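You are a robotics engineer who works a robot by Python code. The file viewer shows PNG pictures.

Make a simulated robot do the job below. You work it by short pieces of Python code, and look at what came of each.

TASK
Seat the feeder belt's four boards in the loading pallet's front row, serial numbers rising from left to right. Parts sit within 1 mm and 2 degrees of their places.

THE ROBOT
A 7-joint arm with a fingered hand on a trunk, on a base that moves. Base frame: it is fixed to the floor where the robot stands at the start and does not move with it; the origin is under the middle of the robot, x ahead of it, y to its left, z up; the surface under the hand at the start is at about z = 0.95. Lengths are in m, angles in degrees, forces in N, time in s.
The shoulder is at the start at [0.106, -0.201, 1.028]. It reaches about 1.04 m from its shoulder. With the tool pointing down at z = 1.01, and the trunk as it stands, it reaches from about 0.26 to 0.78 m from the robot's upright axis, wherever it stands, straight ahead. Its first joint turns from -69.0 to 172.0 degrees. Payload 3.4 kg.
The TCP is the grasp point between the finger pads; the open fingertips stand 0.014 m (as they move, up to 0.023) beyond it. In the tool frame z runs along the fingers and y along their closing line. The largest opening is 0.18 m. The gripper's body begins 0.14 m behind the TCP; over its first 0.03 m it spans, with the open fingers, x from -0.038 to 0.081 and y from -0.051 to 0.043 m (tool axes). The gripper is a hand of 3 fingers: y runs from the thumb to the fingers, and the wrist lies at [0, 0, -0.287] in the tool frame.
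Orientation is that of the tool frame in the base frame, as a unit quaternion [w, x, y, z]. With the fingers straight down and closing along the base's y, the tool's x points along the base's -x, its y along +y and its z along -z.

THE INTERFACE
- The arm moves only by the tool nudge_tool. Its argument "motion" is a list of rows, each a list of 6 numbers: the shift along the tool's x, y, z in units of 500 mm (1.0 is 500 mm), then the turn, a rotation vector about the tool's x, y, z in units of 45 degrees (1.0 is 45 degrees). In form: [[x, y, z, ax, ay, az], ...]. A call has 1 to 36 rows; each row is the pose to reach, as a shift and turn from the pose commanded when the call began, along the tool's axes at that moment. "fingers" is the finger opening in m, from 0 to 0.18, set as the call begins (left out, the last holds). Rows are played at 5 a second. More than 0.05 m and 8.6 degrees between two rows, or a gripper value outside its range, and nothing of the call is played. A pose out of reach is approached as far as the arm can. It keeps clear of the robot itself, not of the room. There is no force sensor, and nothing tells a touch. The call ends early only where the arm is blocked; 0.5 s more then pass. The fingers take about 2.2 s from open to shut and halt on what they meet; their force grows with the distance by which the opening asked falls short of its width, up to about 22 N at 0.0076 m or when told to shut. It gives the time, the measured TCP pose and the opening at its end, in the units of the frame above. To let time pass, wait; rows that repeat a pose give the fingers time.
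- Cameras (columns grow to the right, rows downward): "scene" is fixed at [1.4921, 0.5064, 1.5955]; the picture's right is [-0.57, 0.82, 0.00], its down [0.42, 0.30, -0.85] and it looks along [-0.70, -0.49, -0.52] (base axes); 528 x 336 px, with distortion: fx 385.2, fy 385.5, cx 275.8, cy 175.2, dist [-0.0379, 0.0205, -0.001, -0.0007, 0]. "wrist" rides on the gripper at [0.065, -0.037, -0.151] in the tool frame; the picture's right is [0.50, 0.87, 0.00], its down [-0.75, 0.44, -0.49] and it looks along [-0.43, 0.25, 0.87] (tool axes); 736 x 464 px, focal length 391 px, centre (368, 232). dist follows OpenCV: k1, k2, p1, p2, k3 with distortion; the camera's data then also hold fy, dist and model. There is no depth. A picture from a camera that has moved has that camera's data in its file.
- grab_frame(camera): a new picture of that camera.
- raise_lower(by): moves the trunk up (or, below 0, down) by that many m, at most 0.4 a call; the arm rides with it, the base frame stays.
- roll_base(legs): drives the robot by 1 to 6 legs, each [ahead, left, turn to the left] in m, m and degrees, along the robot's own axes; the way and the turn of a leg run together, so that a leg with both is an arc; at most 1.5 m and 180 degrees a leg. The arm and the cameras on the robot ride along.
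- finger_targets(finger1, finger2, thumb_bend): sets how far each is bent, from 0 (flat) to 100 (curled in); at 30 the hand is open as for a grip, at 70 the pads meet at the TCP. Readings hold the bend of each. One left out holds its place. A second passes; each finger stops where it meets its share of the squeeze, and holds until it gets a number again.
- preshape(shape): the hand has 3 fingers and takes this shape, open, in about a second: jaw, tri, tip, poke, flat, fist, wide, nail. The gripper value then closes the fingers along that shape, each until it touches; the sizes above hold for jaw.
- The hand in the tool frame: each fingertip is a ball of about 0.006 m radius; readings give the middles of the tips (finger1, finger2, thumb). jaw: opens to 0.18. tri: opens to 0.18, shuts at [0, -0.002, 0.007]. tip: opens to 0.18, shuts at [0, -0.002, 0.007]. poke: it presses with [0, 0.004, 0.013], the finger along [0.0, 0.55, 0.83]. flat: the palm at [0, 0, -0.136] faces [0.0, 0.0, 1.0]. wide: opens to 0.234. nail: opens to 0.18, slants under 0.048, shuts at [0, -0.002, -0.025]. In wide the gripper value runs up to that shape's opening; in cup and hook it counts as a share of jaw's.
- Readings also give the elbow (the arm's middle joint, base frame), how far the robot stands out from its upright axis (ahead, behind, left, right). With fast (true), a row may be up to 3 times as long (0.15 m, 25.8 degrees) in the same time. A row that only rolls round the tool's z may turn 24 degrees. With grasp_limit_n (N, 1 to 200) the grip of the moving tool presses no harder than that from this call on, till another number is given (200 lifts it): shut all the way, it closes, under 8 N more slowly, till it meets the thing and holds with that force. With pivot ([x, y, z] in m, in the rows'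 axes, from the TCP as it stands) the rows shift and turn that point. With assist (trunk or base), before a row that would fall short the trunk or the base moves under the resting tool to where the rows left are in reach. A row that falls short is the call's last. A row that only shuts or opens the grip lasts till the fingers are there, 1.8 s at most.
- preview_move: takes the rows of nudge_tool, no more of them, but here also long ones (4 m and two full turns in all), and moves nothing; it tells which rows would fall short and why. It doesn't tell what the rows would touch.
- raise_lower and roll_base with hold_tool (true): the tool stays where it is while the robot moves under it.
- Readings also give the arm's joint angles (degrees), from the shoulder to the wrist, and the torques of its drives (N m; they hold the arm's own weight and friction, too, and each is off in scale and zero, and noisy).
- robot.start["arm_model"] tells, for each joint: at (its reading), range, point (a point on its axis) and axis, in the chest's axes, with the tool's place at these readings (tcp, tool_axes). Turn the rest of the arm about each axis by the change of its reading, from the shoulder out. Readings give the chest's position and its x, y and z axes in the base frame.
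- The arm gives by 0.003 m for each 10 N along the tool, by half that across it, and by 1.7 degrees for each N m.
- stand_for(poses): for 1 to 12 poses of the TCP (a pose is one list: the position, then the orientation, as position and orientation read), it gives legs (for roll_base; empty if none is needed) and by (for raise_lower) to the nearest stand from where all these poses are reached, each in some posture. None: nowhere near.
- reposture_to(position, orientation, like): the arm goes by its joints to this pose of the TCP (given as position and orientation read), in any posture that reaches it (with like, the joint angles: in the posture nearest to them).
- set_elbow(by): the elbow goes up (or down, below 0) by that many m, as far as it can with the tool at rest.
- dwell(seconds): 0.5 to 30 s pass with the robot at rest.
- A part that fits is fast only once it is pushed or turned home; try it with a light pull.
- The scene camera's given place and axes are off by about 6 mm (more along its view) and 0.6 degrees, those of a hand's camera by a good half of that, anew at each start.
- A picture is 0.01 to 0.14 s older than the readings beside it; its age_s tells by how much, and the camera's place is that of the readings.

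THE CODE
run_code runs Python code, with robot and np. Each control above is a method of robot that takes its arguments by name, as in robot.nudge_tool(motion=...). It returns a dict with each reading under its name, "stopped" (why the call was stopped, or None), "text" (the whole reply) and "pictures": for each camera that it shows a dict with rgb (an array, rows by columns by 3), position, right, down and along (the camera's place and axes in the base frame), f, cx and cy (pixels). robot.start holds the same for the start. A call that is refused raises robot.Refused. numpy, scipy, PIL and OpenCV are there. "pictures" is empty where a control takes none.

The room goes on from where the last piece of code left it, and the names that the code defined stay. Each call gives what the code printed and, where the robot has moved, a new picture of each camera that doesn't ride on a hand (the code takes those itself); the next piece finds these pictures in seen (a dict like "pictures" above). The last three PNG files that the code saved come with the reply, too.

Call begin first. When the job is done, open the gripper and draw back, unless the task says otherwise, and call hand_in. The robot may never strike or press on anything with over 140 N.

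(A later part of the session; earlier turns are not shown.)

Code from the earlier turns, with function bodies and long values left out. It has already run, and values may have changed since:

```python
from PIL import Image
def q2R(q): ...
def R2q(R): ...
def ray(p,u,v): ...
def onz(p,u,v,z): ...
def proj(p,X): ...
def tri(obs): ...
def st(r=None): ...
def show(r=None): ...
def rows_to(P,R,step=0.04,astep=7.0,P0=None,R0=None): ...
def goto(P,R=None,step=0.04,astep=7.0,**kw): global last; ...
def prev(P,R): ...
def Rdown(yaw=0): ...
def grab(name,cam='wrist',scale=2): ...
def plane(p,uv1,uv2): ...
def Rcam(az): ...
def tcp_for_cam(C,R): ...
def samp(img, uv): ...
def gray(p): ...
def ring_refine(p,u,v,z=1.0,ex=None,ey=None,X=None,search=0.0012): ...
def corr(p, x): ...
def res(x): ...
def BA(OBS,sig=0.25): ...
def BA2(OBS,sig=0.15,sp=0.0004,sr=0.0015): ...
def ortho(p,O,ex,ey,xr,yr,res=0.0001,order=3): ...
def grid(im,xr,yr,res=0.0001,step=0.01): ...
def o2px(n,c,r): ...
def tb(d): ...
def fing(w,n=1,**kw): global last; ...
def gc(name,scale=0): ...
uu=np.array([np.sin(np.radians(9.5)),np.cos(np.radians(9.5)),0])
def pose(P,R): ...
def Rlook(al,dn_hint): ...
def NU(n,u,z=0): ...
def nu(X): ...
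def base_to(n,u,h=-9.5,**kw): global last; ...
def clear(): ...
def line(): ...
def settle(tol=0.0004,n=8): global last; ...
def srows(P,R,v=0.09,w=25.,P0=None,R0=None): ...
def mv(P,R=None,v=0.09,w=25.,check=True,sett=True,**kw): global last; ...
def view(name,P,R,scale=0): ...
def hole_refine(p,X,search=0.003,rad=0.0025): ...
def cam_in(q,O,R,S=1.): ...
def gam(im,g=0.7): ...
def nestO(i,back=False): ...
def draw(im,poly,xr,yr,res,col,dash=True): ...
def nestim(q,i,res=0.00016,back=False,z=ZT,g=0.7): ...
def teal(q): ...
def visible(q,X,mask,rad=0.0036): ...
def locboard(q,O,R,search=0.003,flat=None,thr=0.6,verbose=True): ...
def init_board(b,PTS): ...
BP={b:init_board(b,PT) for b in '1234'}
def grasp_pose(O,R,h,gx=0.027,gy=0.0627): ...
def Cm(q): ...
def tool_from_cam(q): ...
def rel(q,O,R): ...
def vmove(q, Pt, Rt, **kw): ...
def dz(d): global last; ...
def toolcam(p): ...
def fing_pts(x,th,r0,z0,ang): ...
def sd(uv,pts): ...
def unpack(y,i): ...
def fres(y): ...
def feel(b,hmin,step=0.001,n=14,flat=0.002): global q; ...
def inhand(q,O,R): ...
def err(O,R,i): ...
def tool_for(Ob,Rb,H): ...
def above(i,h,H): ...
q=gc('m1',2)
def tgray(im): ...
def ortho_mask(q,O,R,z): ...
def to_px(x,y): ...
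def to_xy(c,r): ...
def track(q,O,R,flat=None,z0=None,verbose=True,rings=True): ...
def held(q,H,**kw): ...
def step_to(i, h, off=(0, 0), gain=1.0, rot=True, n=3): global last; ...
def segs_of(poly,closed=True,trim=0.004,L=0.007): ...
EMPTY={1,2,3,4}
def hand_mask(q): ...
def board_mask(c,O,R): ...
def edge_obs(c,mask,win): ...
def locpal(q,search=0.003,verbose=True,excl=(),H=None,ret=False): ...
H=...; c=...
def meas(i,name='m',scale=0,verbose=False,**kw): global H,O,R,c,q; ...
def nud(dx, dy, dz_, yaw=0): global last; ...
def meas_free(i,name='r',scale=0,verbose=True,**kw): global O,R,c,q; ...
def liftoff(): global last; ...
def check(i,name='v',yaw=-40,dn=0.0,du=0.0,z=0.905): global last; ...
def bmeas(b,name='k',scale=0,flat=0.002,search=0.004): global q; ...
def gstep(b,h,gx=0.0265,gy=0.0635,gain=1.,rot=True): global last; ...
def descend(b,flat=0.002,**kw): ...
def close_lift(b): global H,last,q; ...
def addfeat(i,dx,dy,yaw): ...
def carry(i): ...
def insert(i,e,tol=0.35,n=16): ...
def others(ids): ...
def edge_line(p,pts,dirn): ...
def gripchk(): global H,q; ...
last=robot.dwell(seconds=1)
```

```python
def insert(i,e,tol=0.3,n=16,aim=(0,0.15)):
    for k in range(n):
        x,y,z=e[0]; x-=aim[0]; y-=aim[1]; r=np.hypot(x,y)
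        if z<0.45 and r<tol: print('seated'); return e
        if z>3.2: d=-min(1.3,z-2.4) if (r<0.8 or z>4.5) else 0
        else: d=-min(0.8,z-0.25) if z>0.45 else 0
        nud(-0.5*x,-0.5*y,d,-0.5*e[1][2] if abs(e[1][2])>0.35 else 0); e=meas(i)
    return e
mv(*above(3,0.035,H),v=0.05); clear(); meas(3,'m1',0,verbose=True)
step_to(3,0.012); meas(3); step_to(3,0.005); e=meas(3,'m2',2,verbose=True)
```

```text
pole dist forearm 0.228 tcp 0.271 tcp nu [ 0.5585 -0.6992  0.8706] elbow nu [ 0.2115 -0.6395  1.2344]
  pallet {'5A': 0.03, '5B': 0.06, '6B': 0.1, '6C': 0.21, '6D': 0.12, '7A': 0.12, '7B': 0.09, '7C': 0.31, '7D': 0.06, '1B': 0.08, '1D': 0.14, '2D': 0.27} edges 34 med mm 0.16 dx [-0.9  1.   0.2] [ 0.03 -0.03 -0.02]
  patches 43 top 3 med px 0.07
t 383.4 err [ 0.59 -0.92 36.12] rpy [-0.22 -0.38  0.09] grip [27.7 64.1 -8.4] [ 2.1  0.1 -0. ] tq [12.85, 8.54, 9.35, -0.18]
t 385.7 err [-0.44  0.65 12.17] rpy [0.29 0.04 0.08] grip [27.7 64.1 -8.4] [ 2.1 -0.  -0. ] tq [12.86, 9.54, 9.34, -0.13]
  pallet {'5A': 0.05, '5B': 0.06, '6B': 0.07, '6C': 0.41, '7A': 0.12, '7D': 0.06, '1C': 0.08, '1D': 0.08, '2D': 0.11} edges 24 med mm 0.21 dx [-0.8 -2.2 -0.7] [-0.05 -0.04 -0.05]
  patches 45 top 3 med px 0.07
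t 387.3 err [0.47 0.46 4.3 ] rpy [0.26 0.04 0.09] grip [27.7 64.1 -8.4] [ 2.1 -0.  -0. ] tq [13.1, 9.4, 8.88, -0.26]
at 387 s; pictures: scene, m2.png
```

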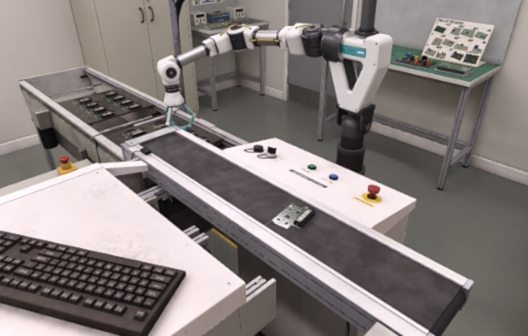

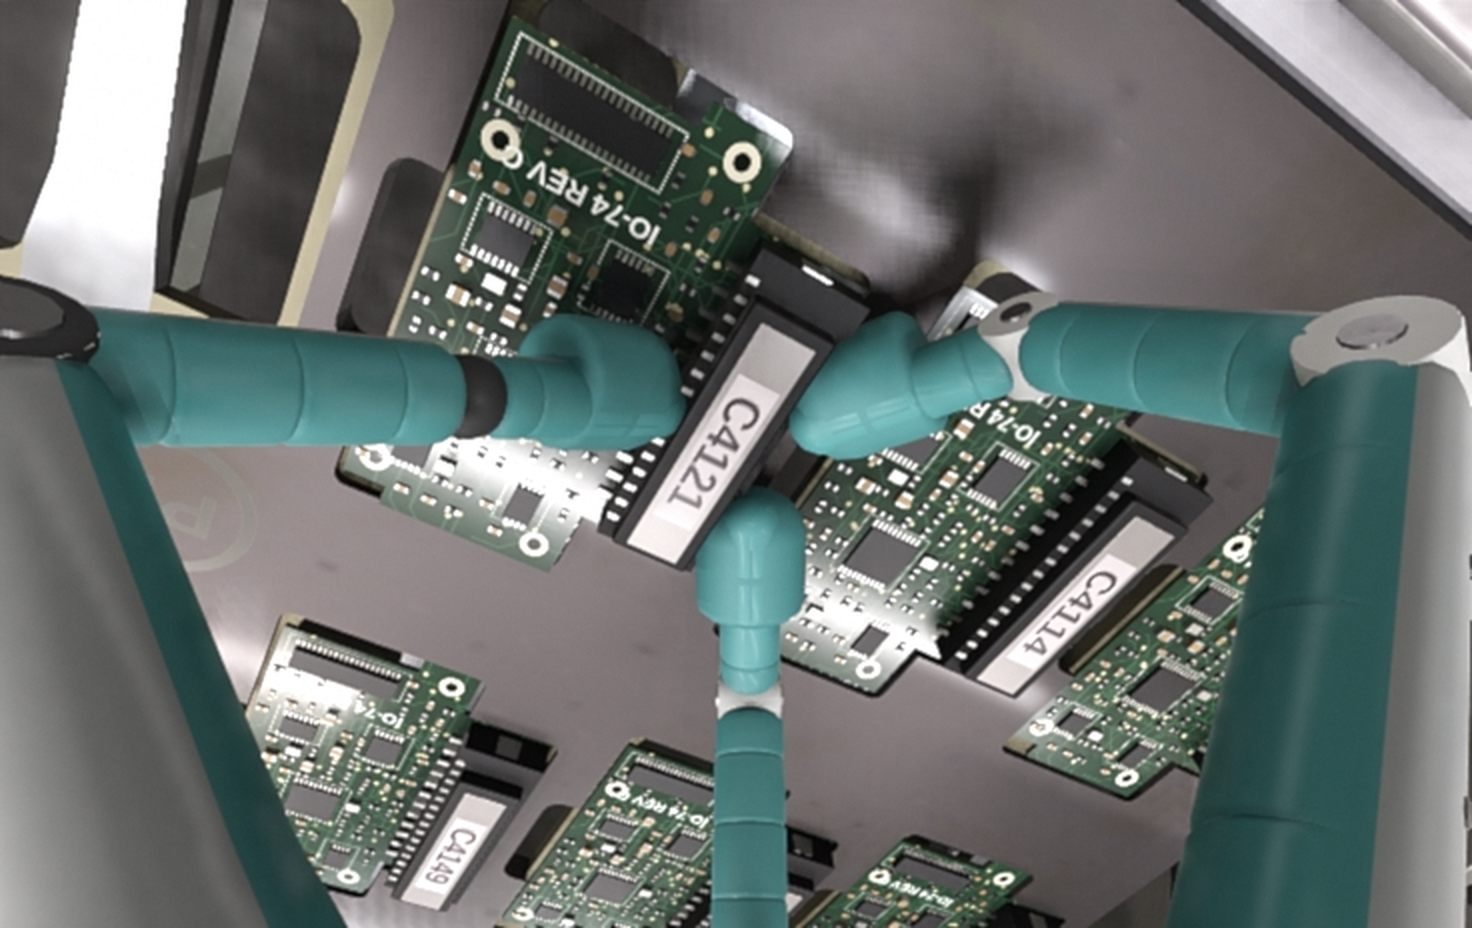

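```python
e=insert(3,e,n=10)
Image.fromarray(nestim(c,3,res=0.0001,g=0.55)).save('c.png')
```

```text
t 388.7 err [-0.06 -0.61  2.56] rpy [0.27 0.01 0.11] grip [27.7 64.1 -8.4] [ 2.1 -0.  -0. ] tq [13.15, 9.92, 9.03, -0.42]
t 389.8 err [-0.45 -0.45  1.57] rpy [ 0.31 -0.01  0.11] grip [27.7 64.1 -8.4] [ 2.1 -0.  -0. ] tq [12.99, 9.66, 8.95, -0.25]
t 391.0 err [ 0.08 -0.51  0.79] rpy [0.25 0.05 0.1 ] grip [27.7 64.1 -8.4] [ 2.1 -0.  -0. ] tq [13.35, 9.44, 9.01, 0.03]
t 392.2 err [0.44 1.15 0.23] rpy [-0.02 -0.04 -0.14] grip [27.5 63.4 -9. ] [2.3 0.1 0.3] tq [12.68, 9.76, 8.54, -0.11]
t 393.5 err [-0.36  1.27  0.6 ] rpy [ 0.75  0.06 -0.17] grip [27.6 63.5 -9. ] [ 1.7 -0.   0.3] tq [12.71, 9.75, 8.97, -0.3]
t 394.5 err [-0.32  1.02  0.63] rpy [ 0.87 -0.06  0.02] grip [27.6 63.7 -9.1] [1.5 0.1 0.1] tq [13.18, 9.5, 9.0, 0.03]
t 395.8 err [0.05 0.2  0.52] rpy [ 0.33 -0.08 -0.24] grip [27.5 63.4 -9.2] [2.  0.1 0.3] tq [12.62, 9.26, 8.77, -0.39]
t 396.8 err [0.19 0.26 0.29] rpy [ 0.44 -0.05 -0.18] grip [27.5 63.4 -9.2] [1.9 0.1 0.3] tq [12.86, 9.71, 8.82, -0.23]
seated
at 397 s; pictures: scene, c.png
```

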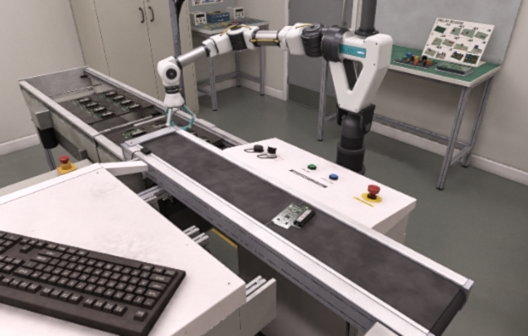

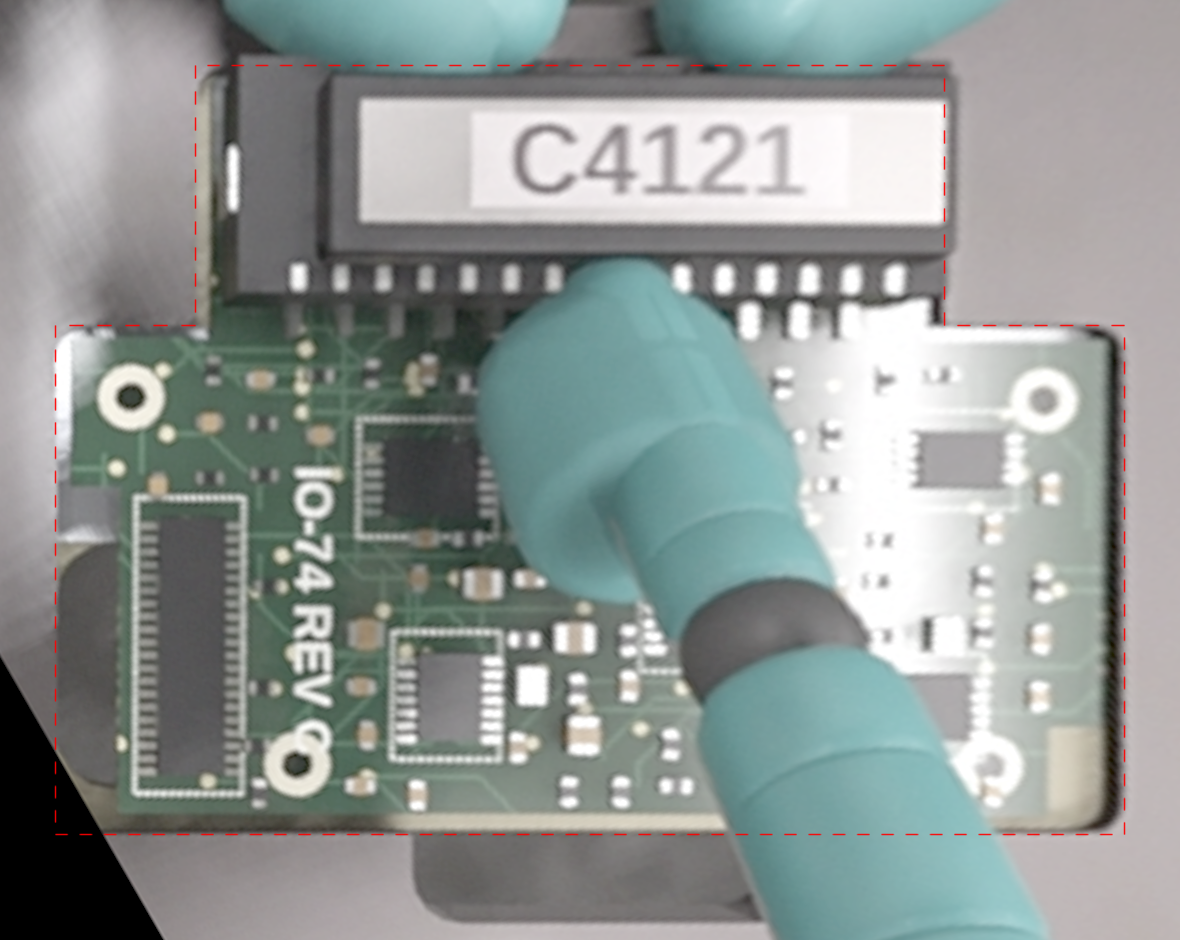

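```python
fing(0.037,1); last=robot.dwell(seconds=1); print(last['opening'],last['fingertips'])
meas_free(3)
liftoff(); EMPTY.discard(3); last=robot.preshape(shape='jaw')
check(3,'v3',du=0.03); others([1,2])
```

```text
0.0361 [[0.0167, 0.013, -0.0258], [-0.0171, 0.0133, -0.0262], [-0.0004, -0.0258, -0.0263]]
  pallet {'5A': 0.04, '5B': 0.09, '6B': 0.02, '7A': 0.17, '7B': 0.29, '7D': 0.14, '1B': 0.07, '1C': 0.19, '1D': 0.06, '2D': 0.18} edges 23 med mm 0.23 dx [-0.8 -1.1 -0.5] [ 0.03 -0.07  0.03]
  patches 49 top 4 med px 0.08
t 399.0 err [ 0.03 -0.01  0.01] rpy [-0.15 -0.06 -0.08] hand [27.6 63.8 -8.4] [2.5 0.1 0.2] tq [12.71, 9.47, 8.73, -0.25]
  pole dist forearm 0.233 tcp 0.271 tcp nu [ 0.5593 -0.701   0.9053] elbow nu [ 0.2054 -0.6391  1.24  ]
  pallet {'5A': 0.06, '5B': 0.14, '5C': 0.17, '5D': 0.1, '6A': 0.05, '6B': 0.06, '6C': 0.27, '6D': 0.04, '7A': 0.03, '7B': 0.11, '7D': 0.1, '8A': 0.06, '8B': 0.04, '8C': 0.16, 'H3': 0.06, 'H4': 0.13, 'H5': 0.17, '1A': 0.06, '1C': 0.09, '2A': 0.17, '2B': 0.11, '2C': 0.22, '2D': 0.12} edges 43 med mm 0.15 dx [-1.5  0.2 -1.4] [-0.03  0.01 -0.01]
  patches 61 top 4 med px 0.10
t 405.1 err [-0.11 -0.13  0.08] rpy [-0.04  0.12 -0.1 ] hand [27.9 62.2 62.6] [ -0.1  -0.1 -30.4] tq [12.11, 7.18, 9.48, 0.02]
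  by rings (array([-0.11, -0.01,  0.24]), array([-0.02,  0.03, -0.1 ]))
 nest 1 rings (array([ 0.38, -0.22,  0.1 ]), array([-0.  , -0.  ,  0.32])) patches (array([ 0.51,  0.48, -0.53]), array([-0.18, -0.31,  0.25]))
 nest 2 rings (array([ 0.03, -0.43,  0.26]), array([0.01, 0.02, 0.28])) patches (array([ 0.14, -0.18, -0.15]), array([ 0.12, -0.01,  0.26]))
at 405 s; pictures: scene, c.png
```

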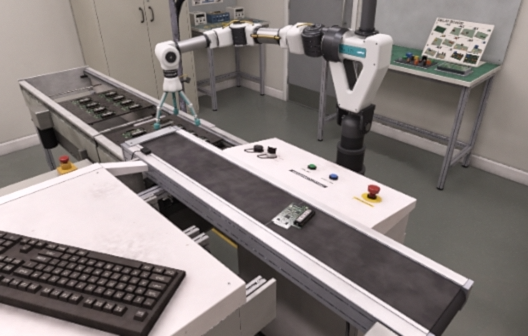

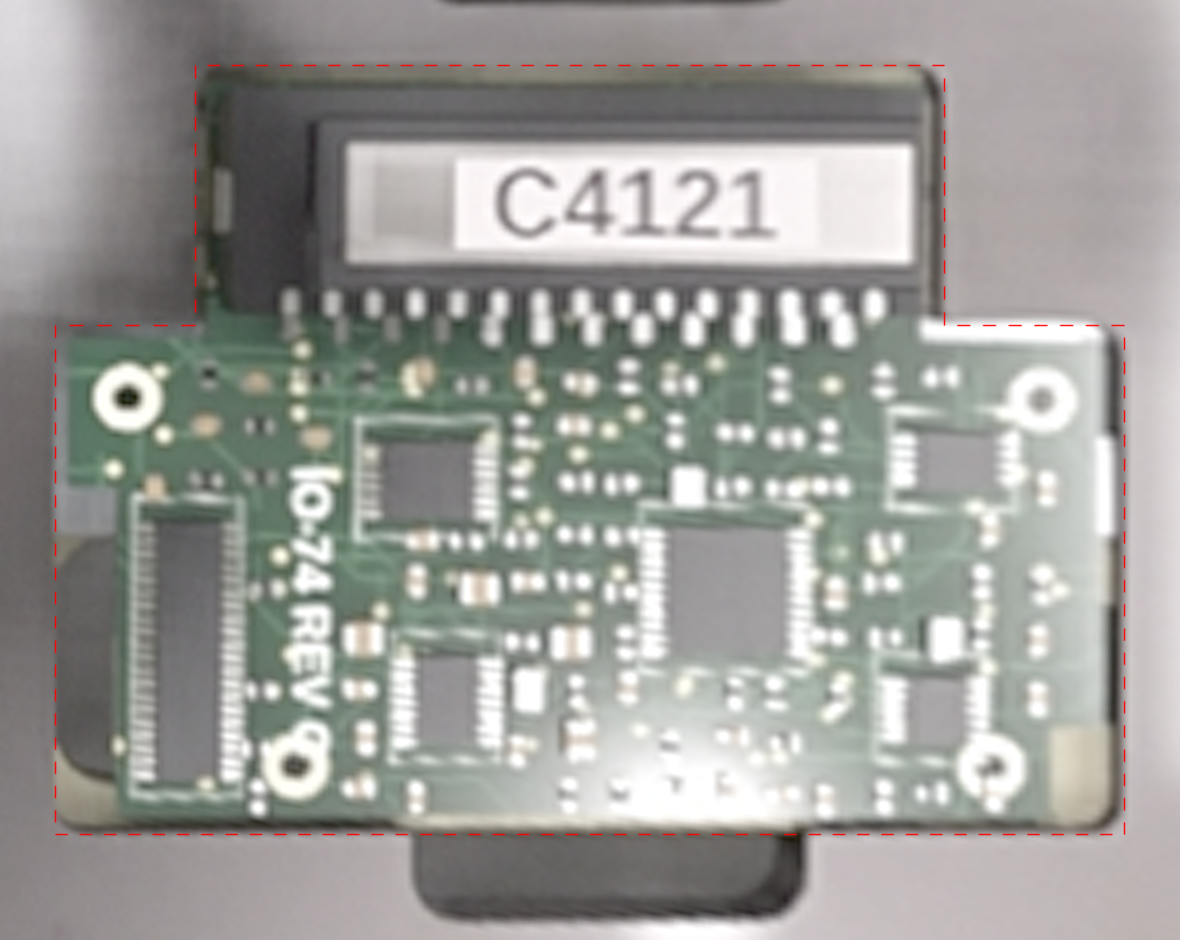

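```python
addfeat(3,-0.05,-0.02,-0.1)
mv(NU(0.58,-0.55,1.11),Rdown(-10)); mv(NU(0.70,-0.12,1.11),Rdown(-5))
last=robot.preshape(shape='nail'); fing(0.047,3)
base_to(0.11,0.26,h=last['robot x, y, heading'][2],hold_tool=True); last=robot.dwell(seconds=1); settle()
mv(*grasp_pose(*BP['4'],0.08)); mv(*grasp_pose(*BP['4'],0.025)); show()
bmeas('4','k',2)
```

```text
t 426.2 pos [0.6689, -0.2326, 1.1073] q [-0.002, 0.048, 0.999, -0.002] open 0.0469 stop None 
  J [91.9, 54.3, -67.1, 72.1, -97.8, 112.1, 101.5] elbow [0.3404, -0.2918, 1.2703] base [0.1557, 0.2439, -10.3] trunk [-0.363, 0.179]
base n,u [0.1133 0.2663 0.    ] [0.672, 0.281, 0.263, 0.579]
t 435.1 pos [0.8325, 0.1338, 1.0306] q [-0.001, -0.002, 1.0, -0.001] open 0.0469 stop None 
  J [90.7, 6.6, -72.8, 43.4, -103.5, 101.0, 114.8] elbow [0.526, -0.04, 1.2622] base [0.1557, 0.2437, -10.3] trunk [-0.363, 0.179]
t 435.1 board 4 [0.8047 0.0707 1.0032] [ 0.06  0.03 -0.16] hand [27.52 64.36 25.8 ] [-0.11  0.15  0.29] tq [29.3, -0.32, 6.83, 1.99]
at 435 s; pictures: scene, k.png
```

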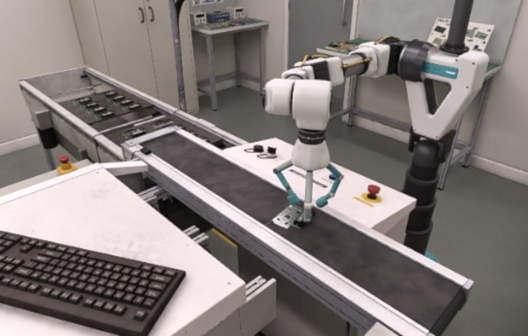

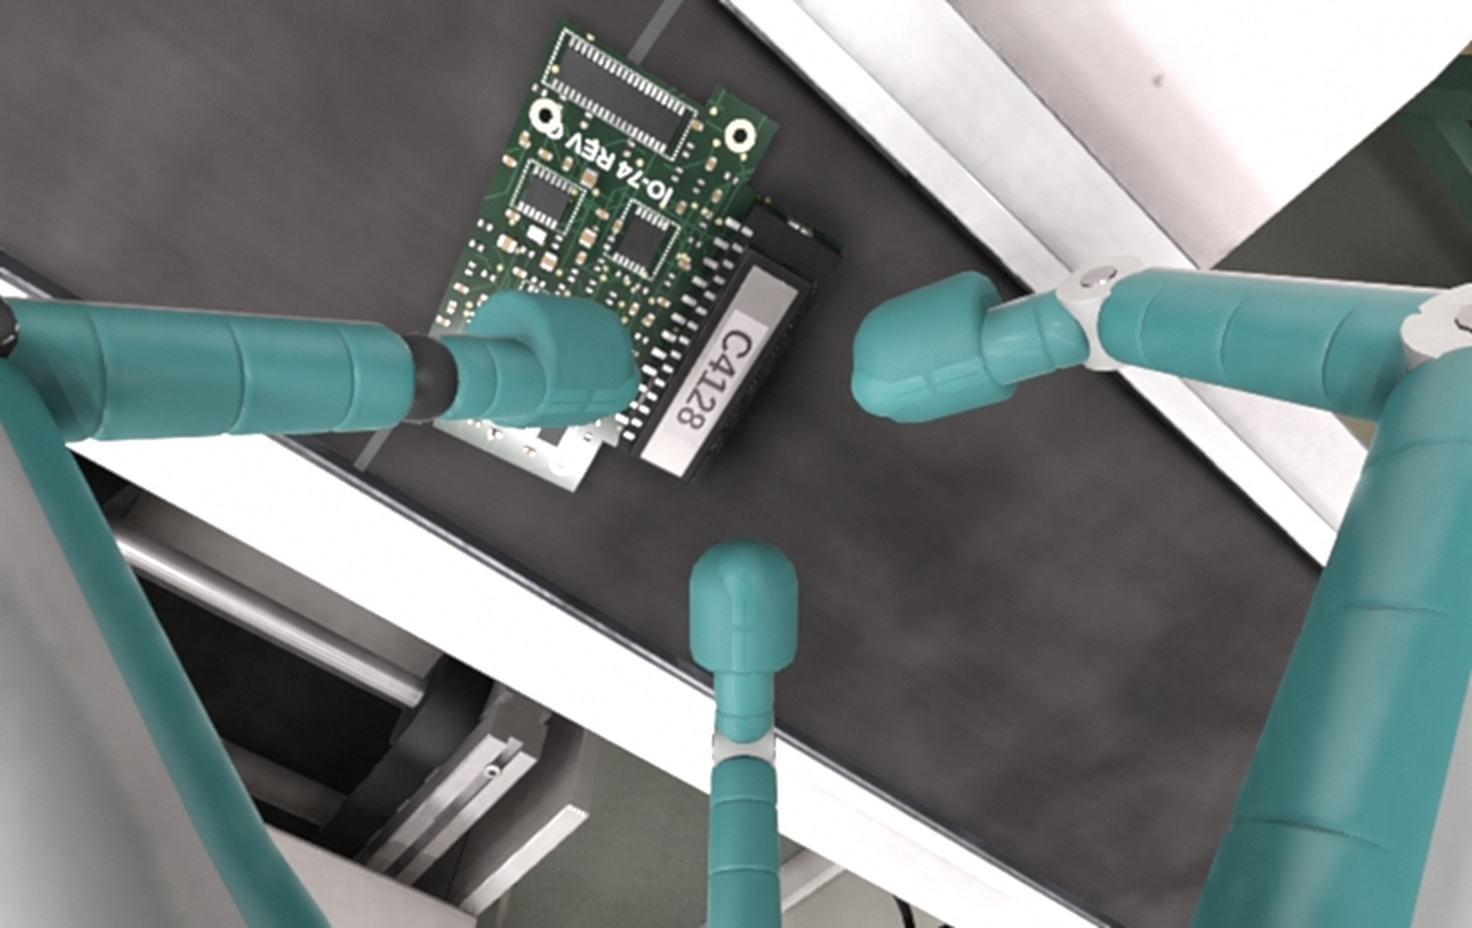

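```python
descend('4',gx=0.027); close_lift('4')
```

```text
t 437.2 board 4 [0.8042 0.0692 1.0035] [ 0.09 -0.01 -0.18] hand [26.37 63.39  2.3 ] [ 0.18 -0.21 -0.21] tq [29.04, -0.73, 7.27, 1.94]
t 439.0 board 4 [0.8042 0.0682 1.0034] [ 0.02  0.06 -0.23] hand [27.51 63.82 -5.06] [-0.27 -0.06  0.23] tq [29.08, -0.15, 7.32, 1.93]
t 440.5 board 4 [0.8052 0.0699 1.0033] [ 0.05  0.06 -0.16] hand [27.43 63.36 -7.31] [-0.25 -0.03  0.22] tq [29.26, -0.55, 7.04, 2.23]
t 441.7 board 4 [0.8032 0.0694 1.003 ] [ 0.07  0.05 -0.16] hand [26.65 63.23 -8.53] [-0.24 -0.04  0.22] tq [29.23, -0.44, 7.22, 2.26]
0.0255 [[0.0117, 0.009, -0.0255], [-0.0145, 0.009, -0.0257], [-0.0006, -0.0214, -0.0251]]
t 444.6 board 4 [0.8049 0.0684 1.0038] [-0.28 -0.02  1.08] hand [26.41 63.71 -9.16] [ 0.12  0.04 -1.03] tq [29.37, -0.27, 7.48, 2.35]
  patches 57 top 3 med px 0.04
0.0266 [0.806  0.0673 1.0218] (array([26.3821, 64.676 , -9.219 ]), array([ 1.657 , -0.6429,  0.0301]))
at 448 s; pictures: scene, k.png
```

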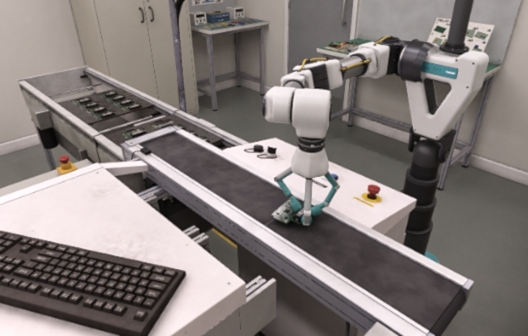

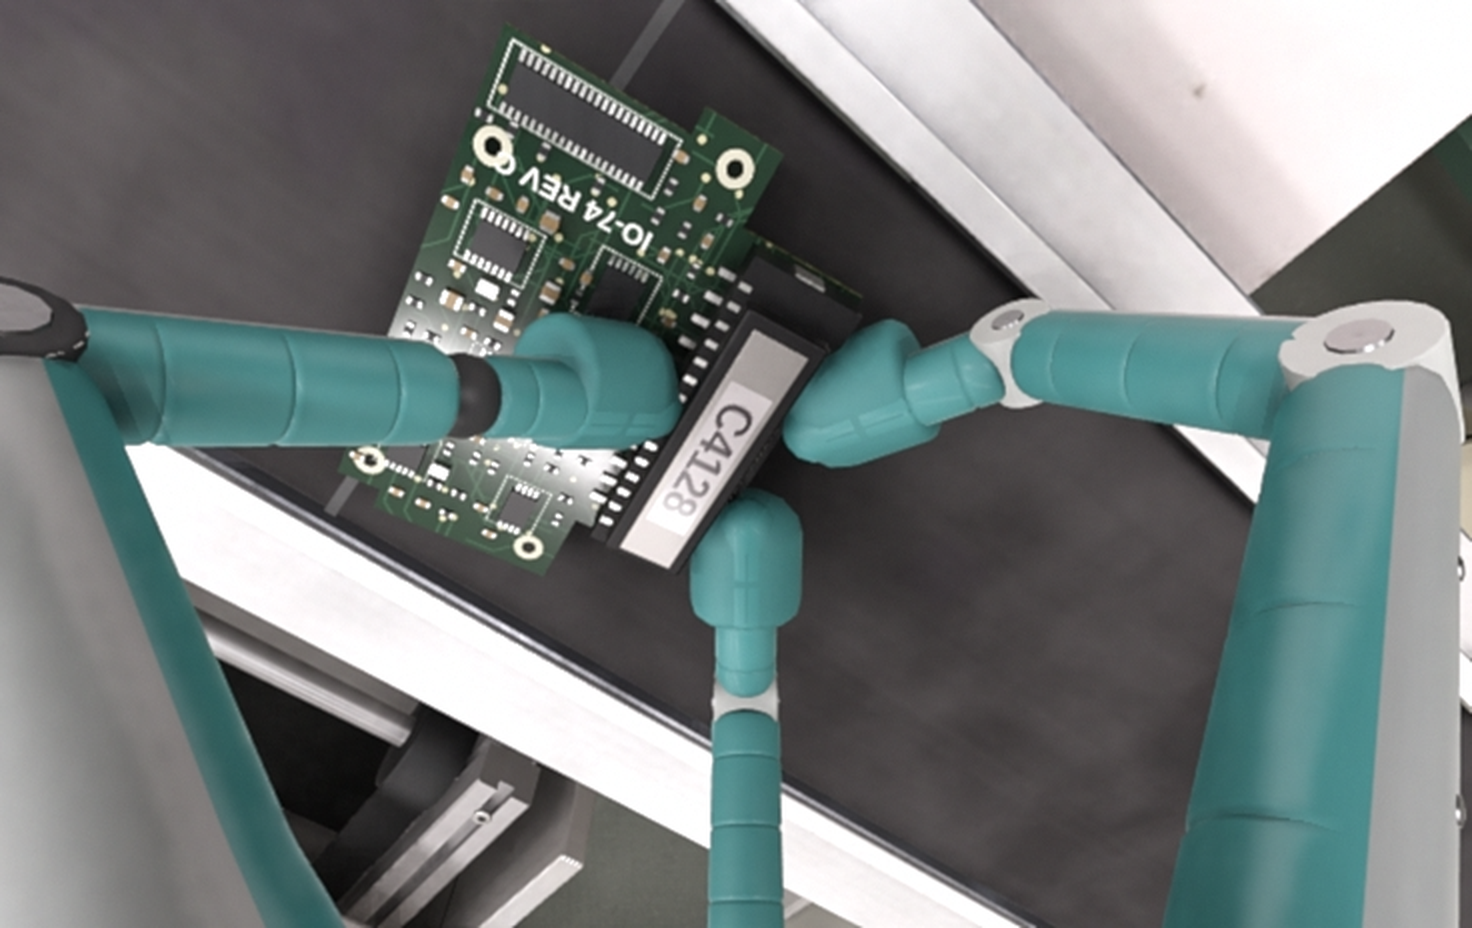

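```python
mv(st()[0]+[0,0,0.03],v=0.04); gripchk()
mv(NU(0.77,-0.12,1.05),Rdown(-9.5),v=0.07); gripchk()
base_to(0.11,-0.04,h=last['robot x, y, heading'][2],hold_tool=True); last=robot.dwell(seconds=1); settle(); gripchk()
mv(st()[0]+[0,0,0.025],v=0.04)
mv(NU(0.57,-0.5,1.075),v=0.07); gripchk(); clear()
P,R_=above(4,0.09,H); mv(P+uu*0.05,R_,v=0.06); clear(); gripchk(); show()
print(robot.preview_move(motion=srows(*above(4,0.0,H)))['text'])
grab('z',scale=2);
```

```text
t 449.9 grip [26.37 64.69 -9.15] [ 1.71 -0.64  0.04] 0.0266
t 456.5 grip [25.87 64.06 -9.38] [ 1.3  -0.29  0.82] 0.0264
t 463.4 pos [0.7335, -0.2479, 1.0495] q [-0.001, 0.086, 0.996, 0.001] open 0.026 stop None 
  J [90.1, 20.3, -71.7, 59.7, -100.6, 104.4, 126.9] elbow [0.4357, -0.4316, 1.2586] base [0.0994, -0.0552, -10.7] trunk [-0.363, 0.179]
base n,u [ 0.1071 -0.038   0.    ] [0.751, 0.279, 0.268, 0.393]
t 464.9 grip [25.98 64.2  -9.2 ] [ 1.42 -0.9   1.22] 0.026
t 473.8 grip [25.88 64.43 -9.02] [ 1.77 -0.68  0.93] 0.0259
  pole dist forearm 0.328 tcp 0.448 tcp nu [ 0.569  -0.4988  1.0757] elbow nu [ 0.2472 -0.6054  1.2673]
  pole dist forearm 0.208 tcp 0.238 tcp nu [ 0.5563 -0.7434  0.9237] elbow nu [ 0.2157 -0.6163  1.2368]
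t 479.5 grip [25.74 64.42 -8.91] [ 1.85 -0.55  1.02] 0.0256
t 479.5 pos [0.426, -0.825, 0.9237] q [0.007, 0.077, 0.997, 0.012] open 0.0256 stop None 
  J [78.5, 81.0, -79.5, 56.4, -88.9, 86.4, 63.2] elbow [0.111, -0.6434, 1.2368] base [0.0995, -0.055, -10.7] trunk [-0.363, 0.179]
every row is in reach
fingertips at the last pose, as now bent (base frame): [[0.409, -0.861, 0.861], [0.434, -0.865, 0.861], [0.416, -0.891, 0.86]]
at 480 s; pictures: scene, z.png
```

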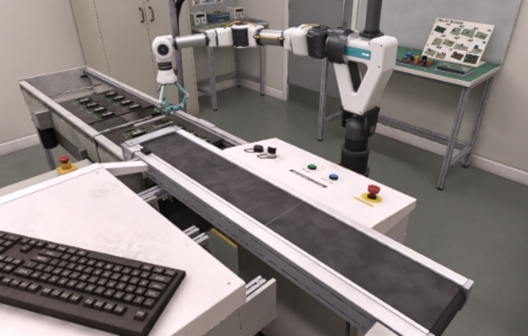

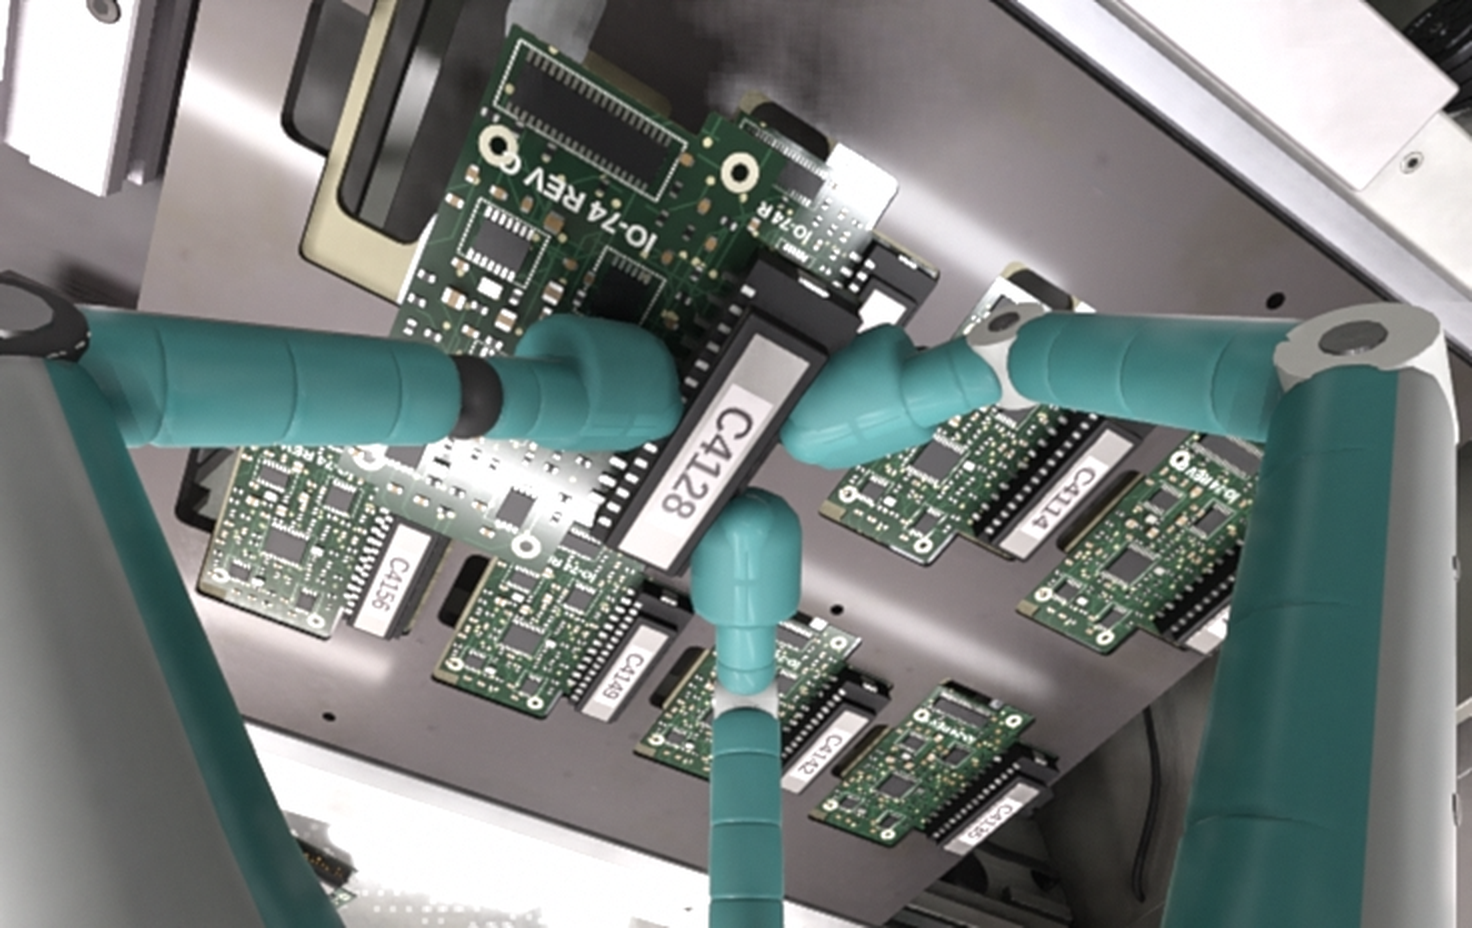

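```python
mv(*above(4,0.04,H),v=0.04); clear(); meas(4,'m1',0,verbose=True)
step_to(4,0.012); meas(4); step_to(4,0.005); e=meas(4,'m2',2,verbose=True); clear()
```

```text
pole dist forearm 0.182 tcp 0.209 tcp nu [ 0.5561 -0.7901  0.8734] elbow nu [ 0.2516 -0.6063  1.2206]
  pallet {'5A': 0.09, '5B': 0.06, '6A': 0.09, '6B': 0.03, '6D': 0.15, '7B': 0.02, '7C': 0.21, '7D': 0.1, '8A': 0.07, '8B': 0.14, '8C': 0.31, '8D': 0.06, 'H3': 0.03, 'H5': 0.16, '2B': 0.05, '2D': 0.02, '3D': 0.27} edges 18 med mm 0.14 dx [-0.5 -0.6 -1. ] [ 0.   -0.01  0.06]
  patches 46 top 3 med px 0.08
t 482.6 err [-0.14 -0.29 40.46] rpy [-0.05  0.07  0.14] grip [25.8 64.4 -8.9] [ 1.9 -0.6  1. ] tq [14.39, 9.07, 7.03, -0.2]
t 485.2 err [ 0.37  2.05 12.89] rpy [ 0.47 -0.21  0.09] grip [25.8 64.4 -8.9] [ 1.8 -0.6  1. ] tq [14.5, 10.94, 6.37, -0.27]
  pallet {'6A': 0.01, '6B': 0.06, '7B': 0.06, '8A': 0.06, '8D': 0.03, 'H3': 0.06, '2C': 0.14, '2D': 0.08, '3D': 0.15} edges 10 med mm 0.14 dx [ 1.7 -0.6 -1.5] [-0.06 -0.05  0.01]
  patches 47 top 3 med px 0.07
t 486.6 err [ 0.76 -0.58  5.23] rpy [0.18 0.24 0.1 ] grip [25.8 64.4 -8.9] [ 1.8 -0.7  1. ] tq [14.83, 11.06, 6.11, -0.64]
  pole dist forearm 0.185 tcp 0.209 tcp nu [ 0.5576 -0.7907  0.838 ] elbow nu [ 0.2613 -0.5977  1.2086]
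at 487 s; pictures: scene, m2.png
```

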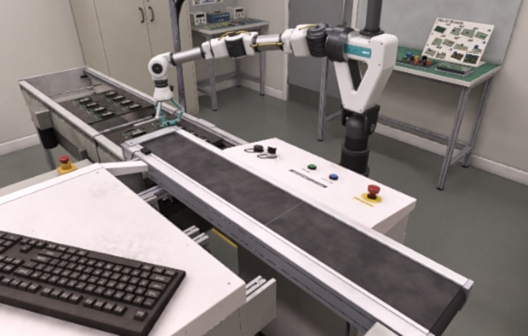

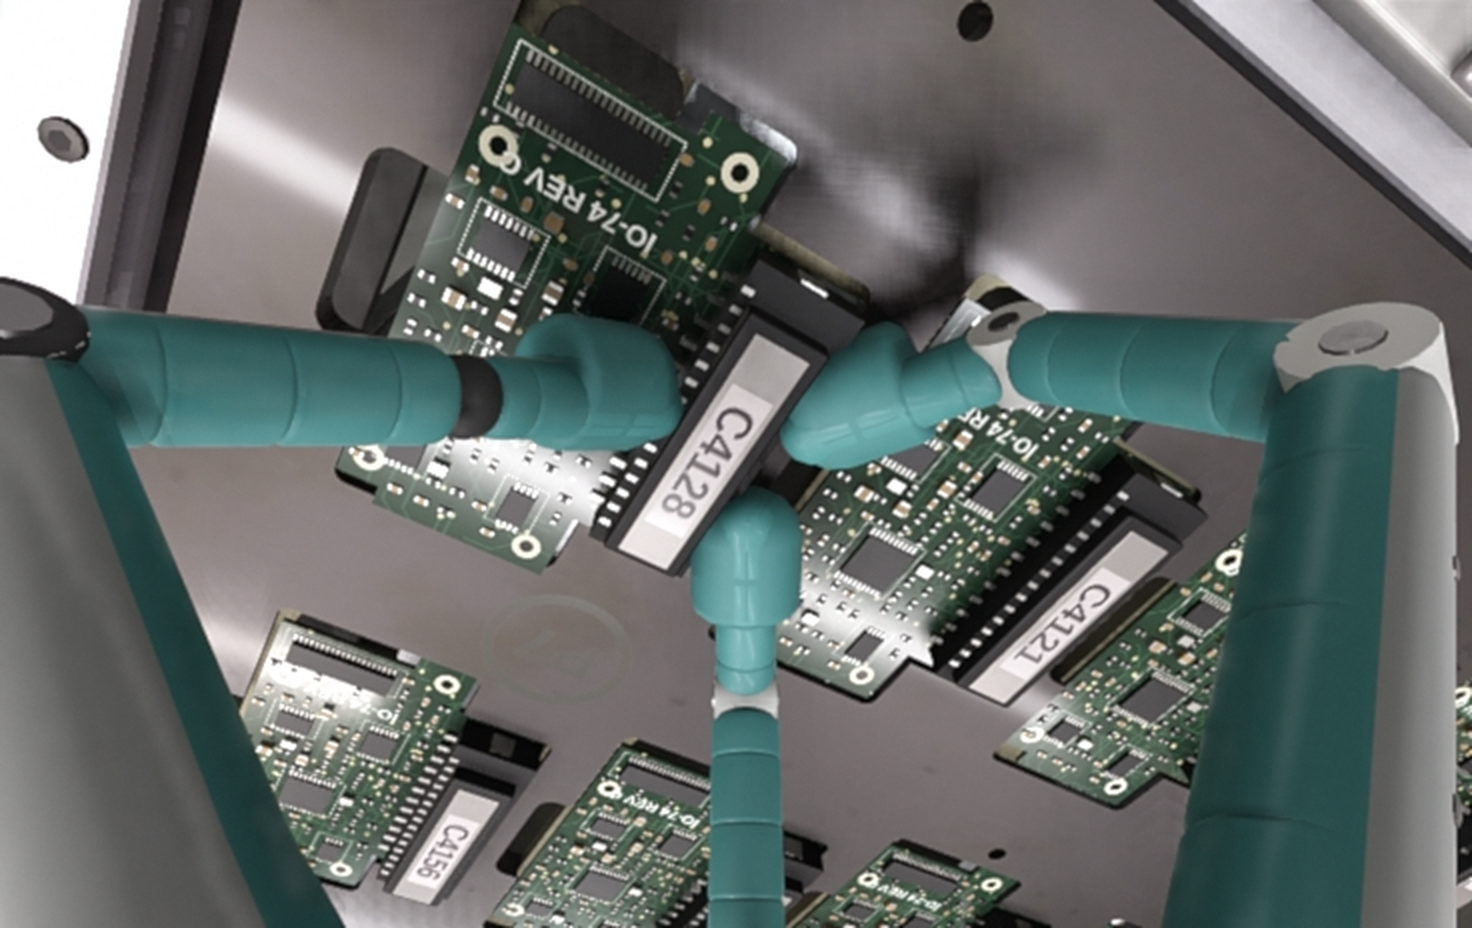

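```python
e=insert(4,e,n=12)
Image.fromarray(nestim(c,4,res=0.0001,g=0.55)).save('c.png')
```

```text
t 488.1 err [-0.62 -0.23  3.83] rpy [0.2  0.2  0.08] grip [25.8 64.4 -8.9] [ 1.8 -0.7  1. ] tq [14.5, 11.06, 6.23, -0.7]
t 489.3 err [-0.22  0.1   2.31] rpy [0.21 0.18 0.1 ] grip [25.8 64.4 -8.9] [ 1.8 -0.7  1. ] tq [14.23, 11.55, 6.22, -0.5]
t 490.3 err [0.52 0.28 2.22] rpy [0.18 0.22 0.09] grip [25.8 64.4 -8.9] [ 1.8 -0.7  1. ] tq [14.7, 10.75, 6.24, -0.67]
t 491.4 err [-0.24  0.78  1.61] rpy [0.24 0.23 0.12] grip [25.8 64.4 -8.9] [ 1.8 -0.7  1. ] tq [14.32, 11.17, 6.2, -0.98]
t 492.4 err [-0.19  0.04  0.65] rpy [ 0.7  -0.    0.56] grip [25.9 64.4 -9. ] [ 1.2 -0.4  0.6] tq [14.3, 11.45, 5.82, -0.24]
t 493.7 err [ 0.01 -0.81  0.05] rpy [ 0.04 -0.06  0.57] grip [25.9 64.5 -8.9] [ 1.9 -0.4  0.6] tq [14.01, 11.17, 5.77, -0.56]
t 495.0 err [-0.29 -0.52  0.47] rpy [ 0.45 -0.09  0.15] grip [25.9 64.4 -8.9] [ 1.5 -0.3  0.4] tq [14.35, 11.63, 6.34, -0.76]
t 496.3 err [ 0.06 -0.59 -0.  ] rpy [-0.22 -0.01  0.12] grip [25.9 64.6 -8.9] [ 2.1 -0.3  0.5] tq [14.48, 10.52, 5.66, -0.54]
t 497.4 err [ 0.22  0.37 -0.09] rpy [-0.29 -0.05  0.19] grip [25.9 64.6 -8.8] [ 2.2 -0.3  0.5] tq [14.06, 10.97, 6.11, -0.32]
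t 498.6 err [0.13 0.5  0.06] rpy [-0.35 -0.04  0.12] grip [25.8 64.6 -8.8] [ 2.3 -0.4  0.5] tq [14.12, 10.24, 6.38, -0.87]
t 499.8 err [0.31 1.43 0.04] rpy [-0.35 -0.03  0.08] grip [25.8 64.6 -8.7] [ 2.3 -0.3  0.6] tq [14.3, 11.27, 6.12, -0.78]
t 501.2 err [-0.75  0.62  0.15] rpy [-0.43  0.    0.24] grip [25.9 64.6 -8.7] [ 2.4 -0.4  0.4] tq [14.38, 10.59, 6.28, -0.67]
at 501 s; pictures: scene, c.png
```

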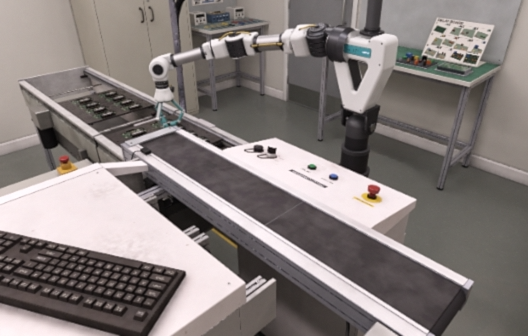

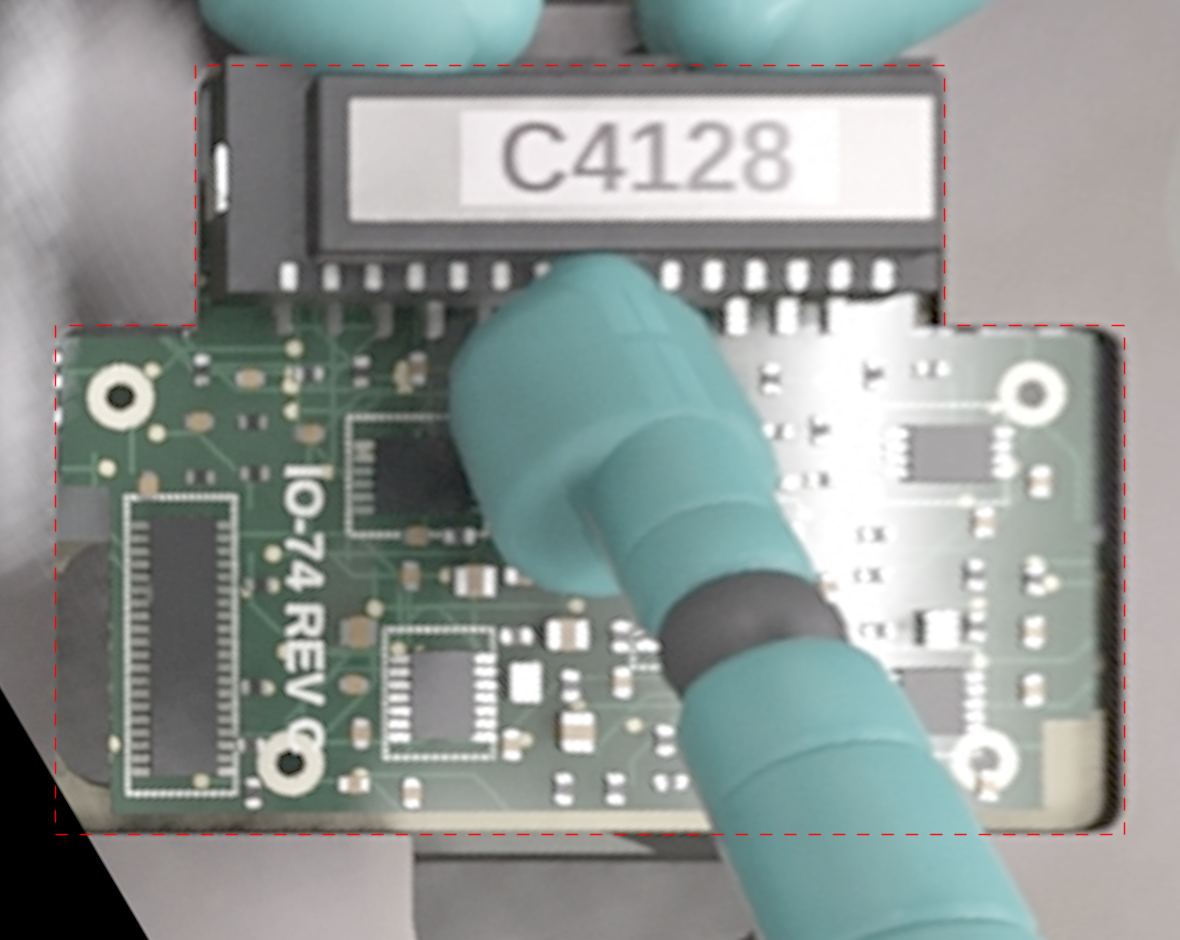

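```python
e=insert(4,e,tol=0.33,n=12)
```

```text
t 502.4 err [-0.4  -0.08  0.57] rpy [-0.65  0.43  0.12] grip [26.  64.6 -8.7] [ 2.6 -0.8  0.5] tq [14.53, 11.18, 6.16, -0.75]
t 503.5 err [-0.16 -0.12  0.54] rpy [-0.24 -0.68  0.14] grip [25.6 64.5 -8.8] [2.2 0.3 0.5] tq [14.61, 11.23, 6.12, -0.59]
t 504.7 err [ 0.85  0.13 -0.08] rpy [-0.27 -0.09  0.05] grip [25.8 64.6 -8.9] [ 2.2 -0.3  0.5] tq [14.44, 10.53, 6.15, -0.44]
t 506.0 err [ 0.6   0.1  -0.06] rpy [-0.22 -0.08  0.08] grip [25.7 64.5 -9.1] [ 2.1 -0.3  0.5] tq [13.11, 10.42, 5.31, -0.5]
t 507.3 err [-0.82 -0.87  0.04] rpy [-0.23 -0.01  0.21] grip [25.8 64.5 -9. ] [ 2.2 -0.3  0.4] tq [13.76, 11.5, 6.12, -0.45]
t 508.4 err [ 0.01 -0.57 -0.1 ] rpy [-0.23 -0.05 -0.12] grip [25.8 64.5 -9.2] [ 2.1 -0.4  0.7] tq [13.9, 9.1, 5.65, -0.34]
t 509.3 err [ 0.36  0.19 -0.11] rpy [-0.28 -0.03 -0.15] grip [25.8 64.5 -9.2] [ 2.2 -0.4  0.8] tq [13.27, 9.51, 5.36, -0.54]
t 510.8 err [ 0.01  0.43 -0.08] rpy [-0.16 -0.02 -0.05] grip [25.7 64.4 -9.2] [ 2.1 -0.3  0.7] tq [13.23, 10.38, 5.78, -1.01]
seated
at 511 s; pictures: scene
```

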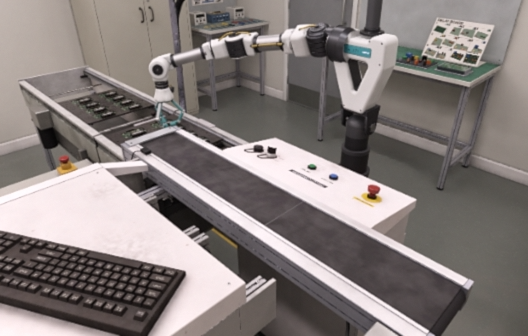

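```python
fing(0.037,1); last=robot.dwell(seconds=1); print(last['opening'],last['fingertips'])
meas_free(4)
liftoff(); EMPTY.discard(4); meas_free(4)
mv(st()[0]+uu*0.04); last=robot.preshape(shape='jaw')
check(4,'v4',du=0.07); others([2,3])
```

```text
0.0368 [[0.016, 0.0108, -0.0253], [-0.019, 0.0113, -0.0258], [0.0004, -0.0257, -0.0265]]
  pallet {'6A': 0.05, '6B': 0.04, '7B': 0.02, '8A': 0.15, '8B': 0.26, '8D': 0.09, 'H3': 0.04, '2B': 0.05, '2C': 0.25, '2D': 0.03, '3D': 0.17} edges 13 med mm 0.26 dx [ 0.5 -0.2 -1.6] [-0.08 -0.03 -0.02]
  patches 48 top 3 med px 0.09
t 512.9 err [-0.2   0.09  0.05] rpy [-0.17 -0.05 -0.06] hand [25.8 64.1 -8.8] [ 1.9 -0.4  0.6] tq [13.11, 10.4, 5.34, -0.38]
  pallet {'5A': 0.1, '5B': 0.1, '5C': 0.11, '6A': 0.06, '6B': 0.04, '6D': 0.09, '7B': 0.08, '7C': 0.17, '7D': 0.03, '8A': 0.06, '8B': 0.03, '8D': 0.05, 'H3': 0.05, 'H5': 0.08, '1C': 0.12, '1D': 0.07, '2A': 0.05, '2B': 0.07, '2C': 0.14, '2D': 0.06, '3C': 0.07, '3D': 0.12} edges 16 med mm 0.20 dx [ 0.  -1.2 -1.3] [-0.   -0.06 -0.06]
  patches 38 top 3 med px 0.09
t 515.7 err [-0.34  0.12  0.08] rpy [ 0.06  0.22 -0.08] hand [24.9 63.4 50.5] [ 1.8 -0.6  0.6] tq [13.7, 7.64, 6.81, -0.33]
  pole dist forearm 0.209 tcp 0.233 tcp nu [ 0.5596 -0.7543  0.903 ] elbow nu [ 0.2279 -0.613   1.2339]
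  pallet {'5C': 0.32, '6A': 0.02, '6B': 0.04, '6C': 0.17, '6D': 0.05, '7A': 0.09, '7B': 0.04, '7D': 0.01, '8A': 0.07, '8B': 0.09, '8D': 0.04, 'H3': 0.02, 'H4': 0.15, 'H5': 0.15, '1B': 0.07, '2B': 0.05, '2C': 0.18, '2D': 0.08, '3A': 0.09, '3B': 0.12, '3C': 0.21, '3D': 0.11} edges 20 med mm 0.15 dx [-0.2 -0.5 -1.2] [-0.06 -0.03 -0.06]
  patches 59 top 4 med px 0.11
t 520.9 err [-0.26 -0.11  0.02] rpy [-0.3   0.21 -0.17] hand [ 27.7 101.1  61.4] [  0.4  -0.1 -30.4] tq [13.27, 8.4, 8.4, 0.39]
  by rings (array([-0.28,  0.11,  0.14]), array([-0.02, -0.01, -0.08]))
 nest 2 rings (array([ 0.17, -0.31, -0.11]), array([-0.07, -0.07,  0.22])) patches (array([ 0.22,  0.07, -0.3 ]), array([-0.13, -0.12,  0.2 ]))
 nest 3 rings (array([-0.04, -0.02,  0.02]), array([ 0.05,  0.04, -0.11])) patches (array([-0.08,  0.02,  0.04]), array([ 0.27,  0.12, -0.06]))
at 521 s; pictures: scene, c.png
```

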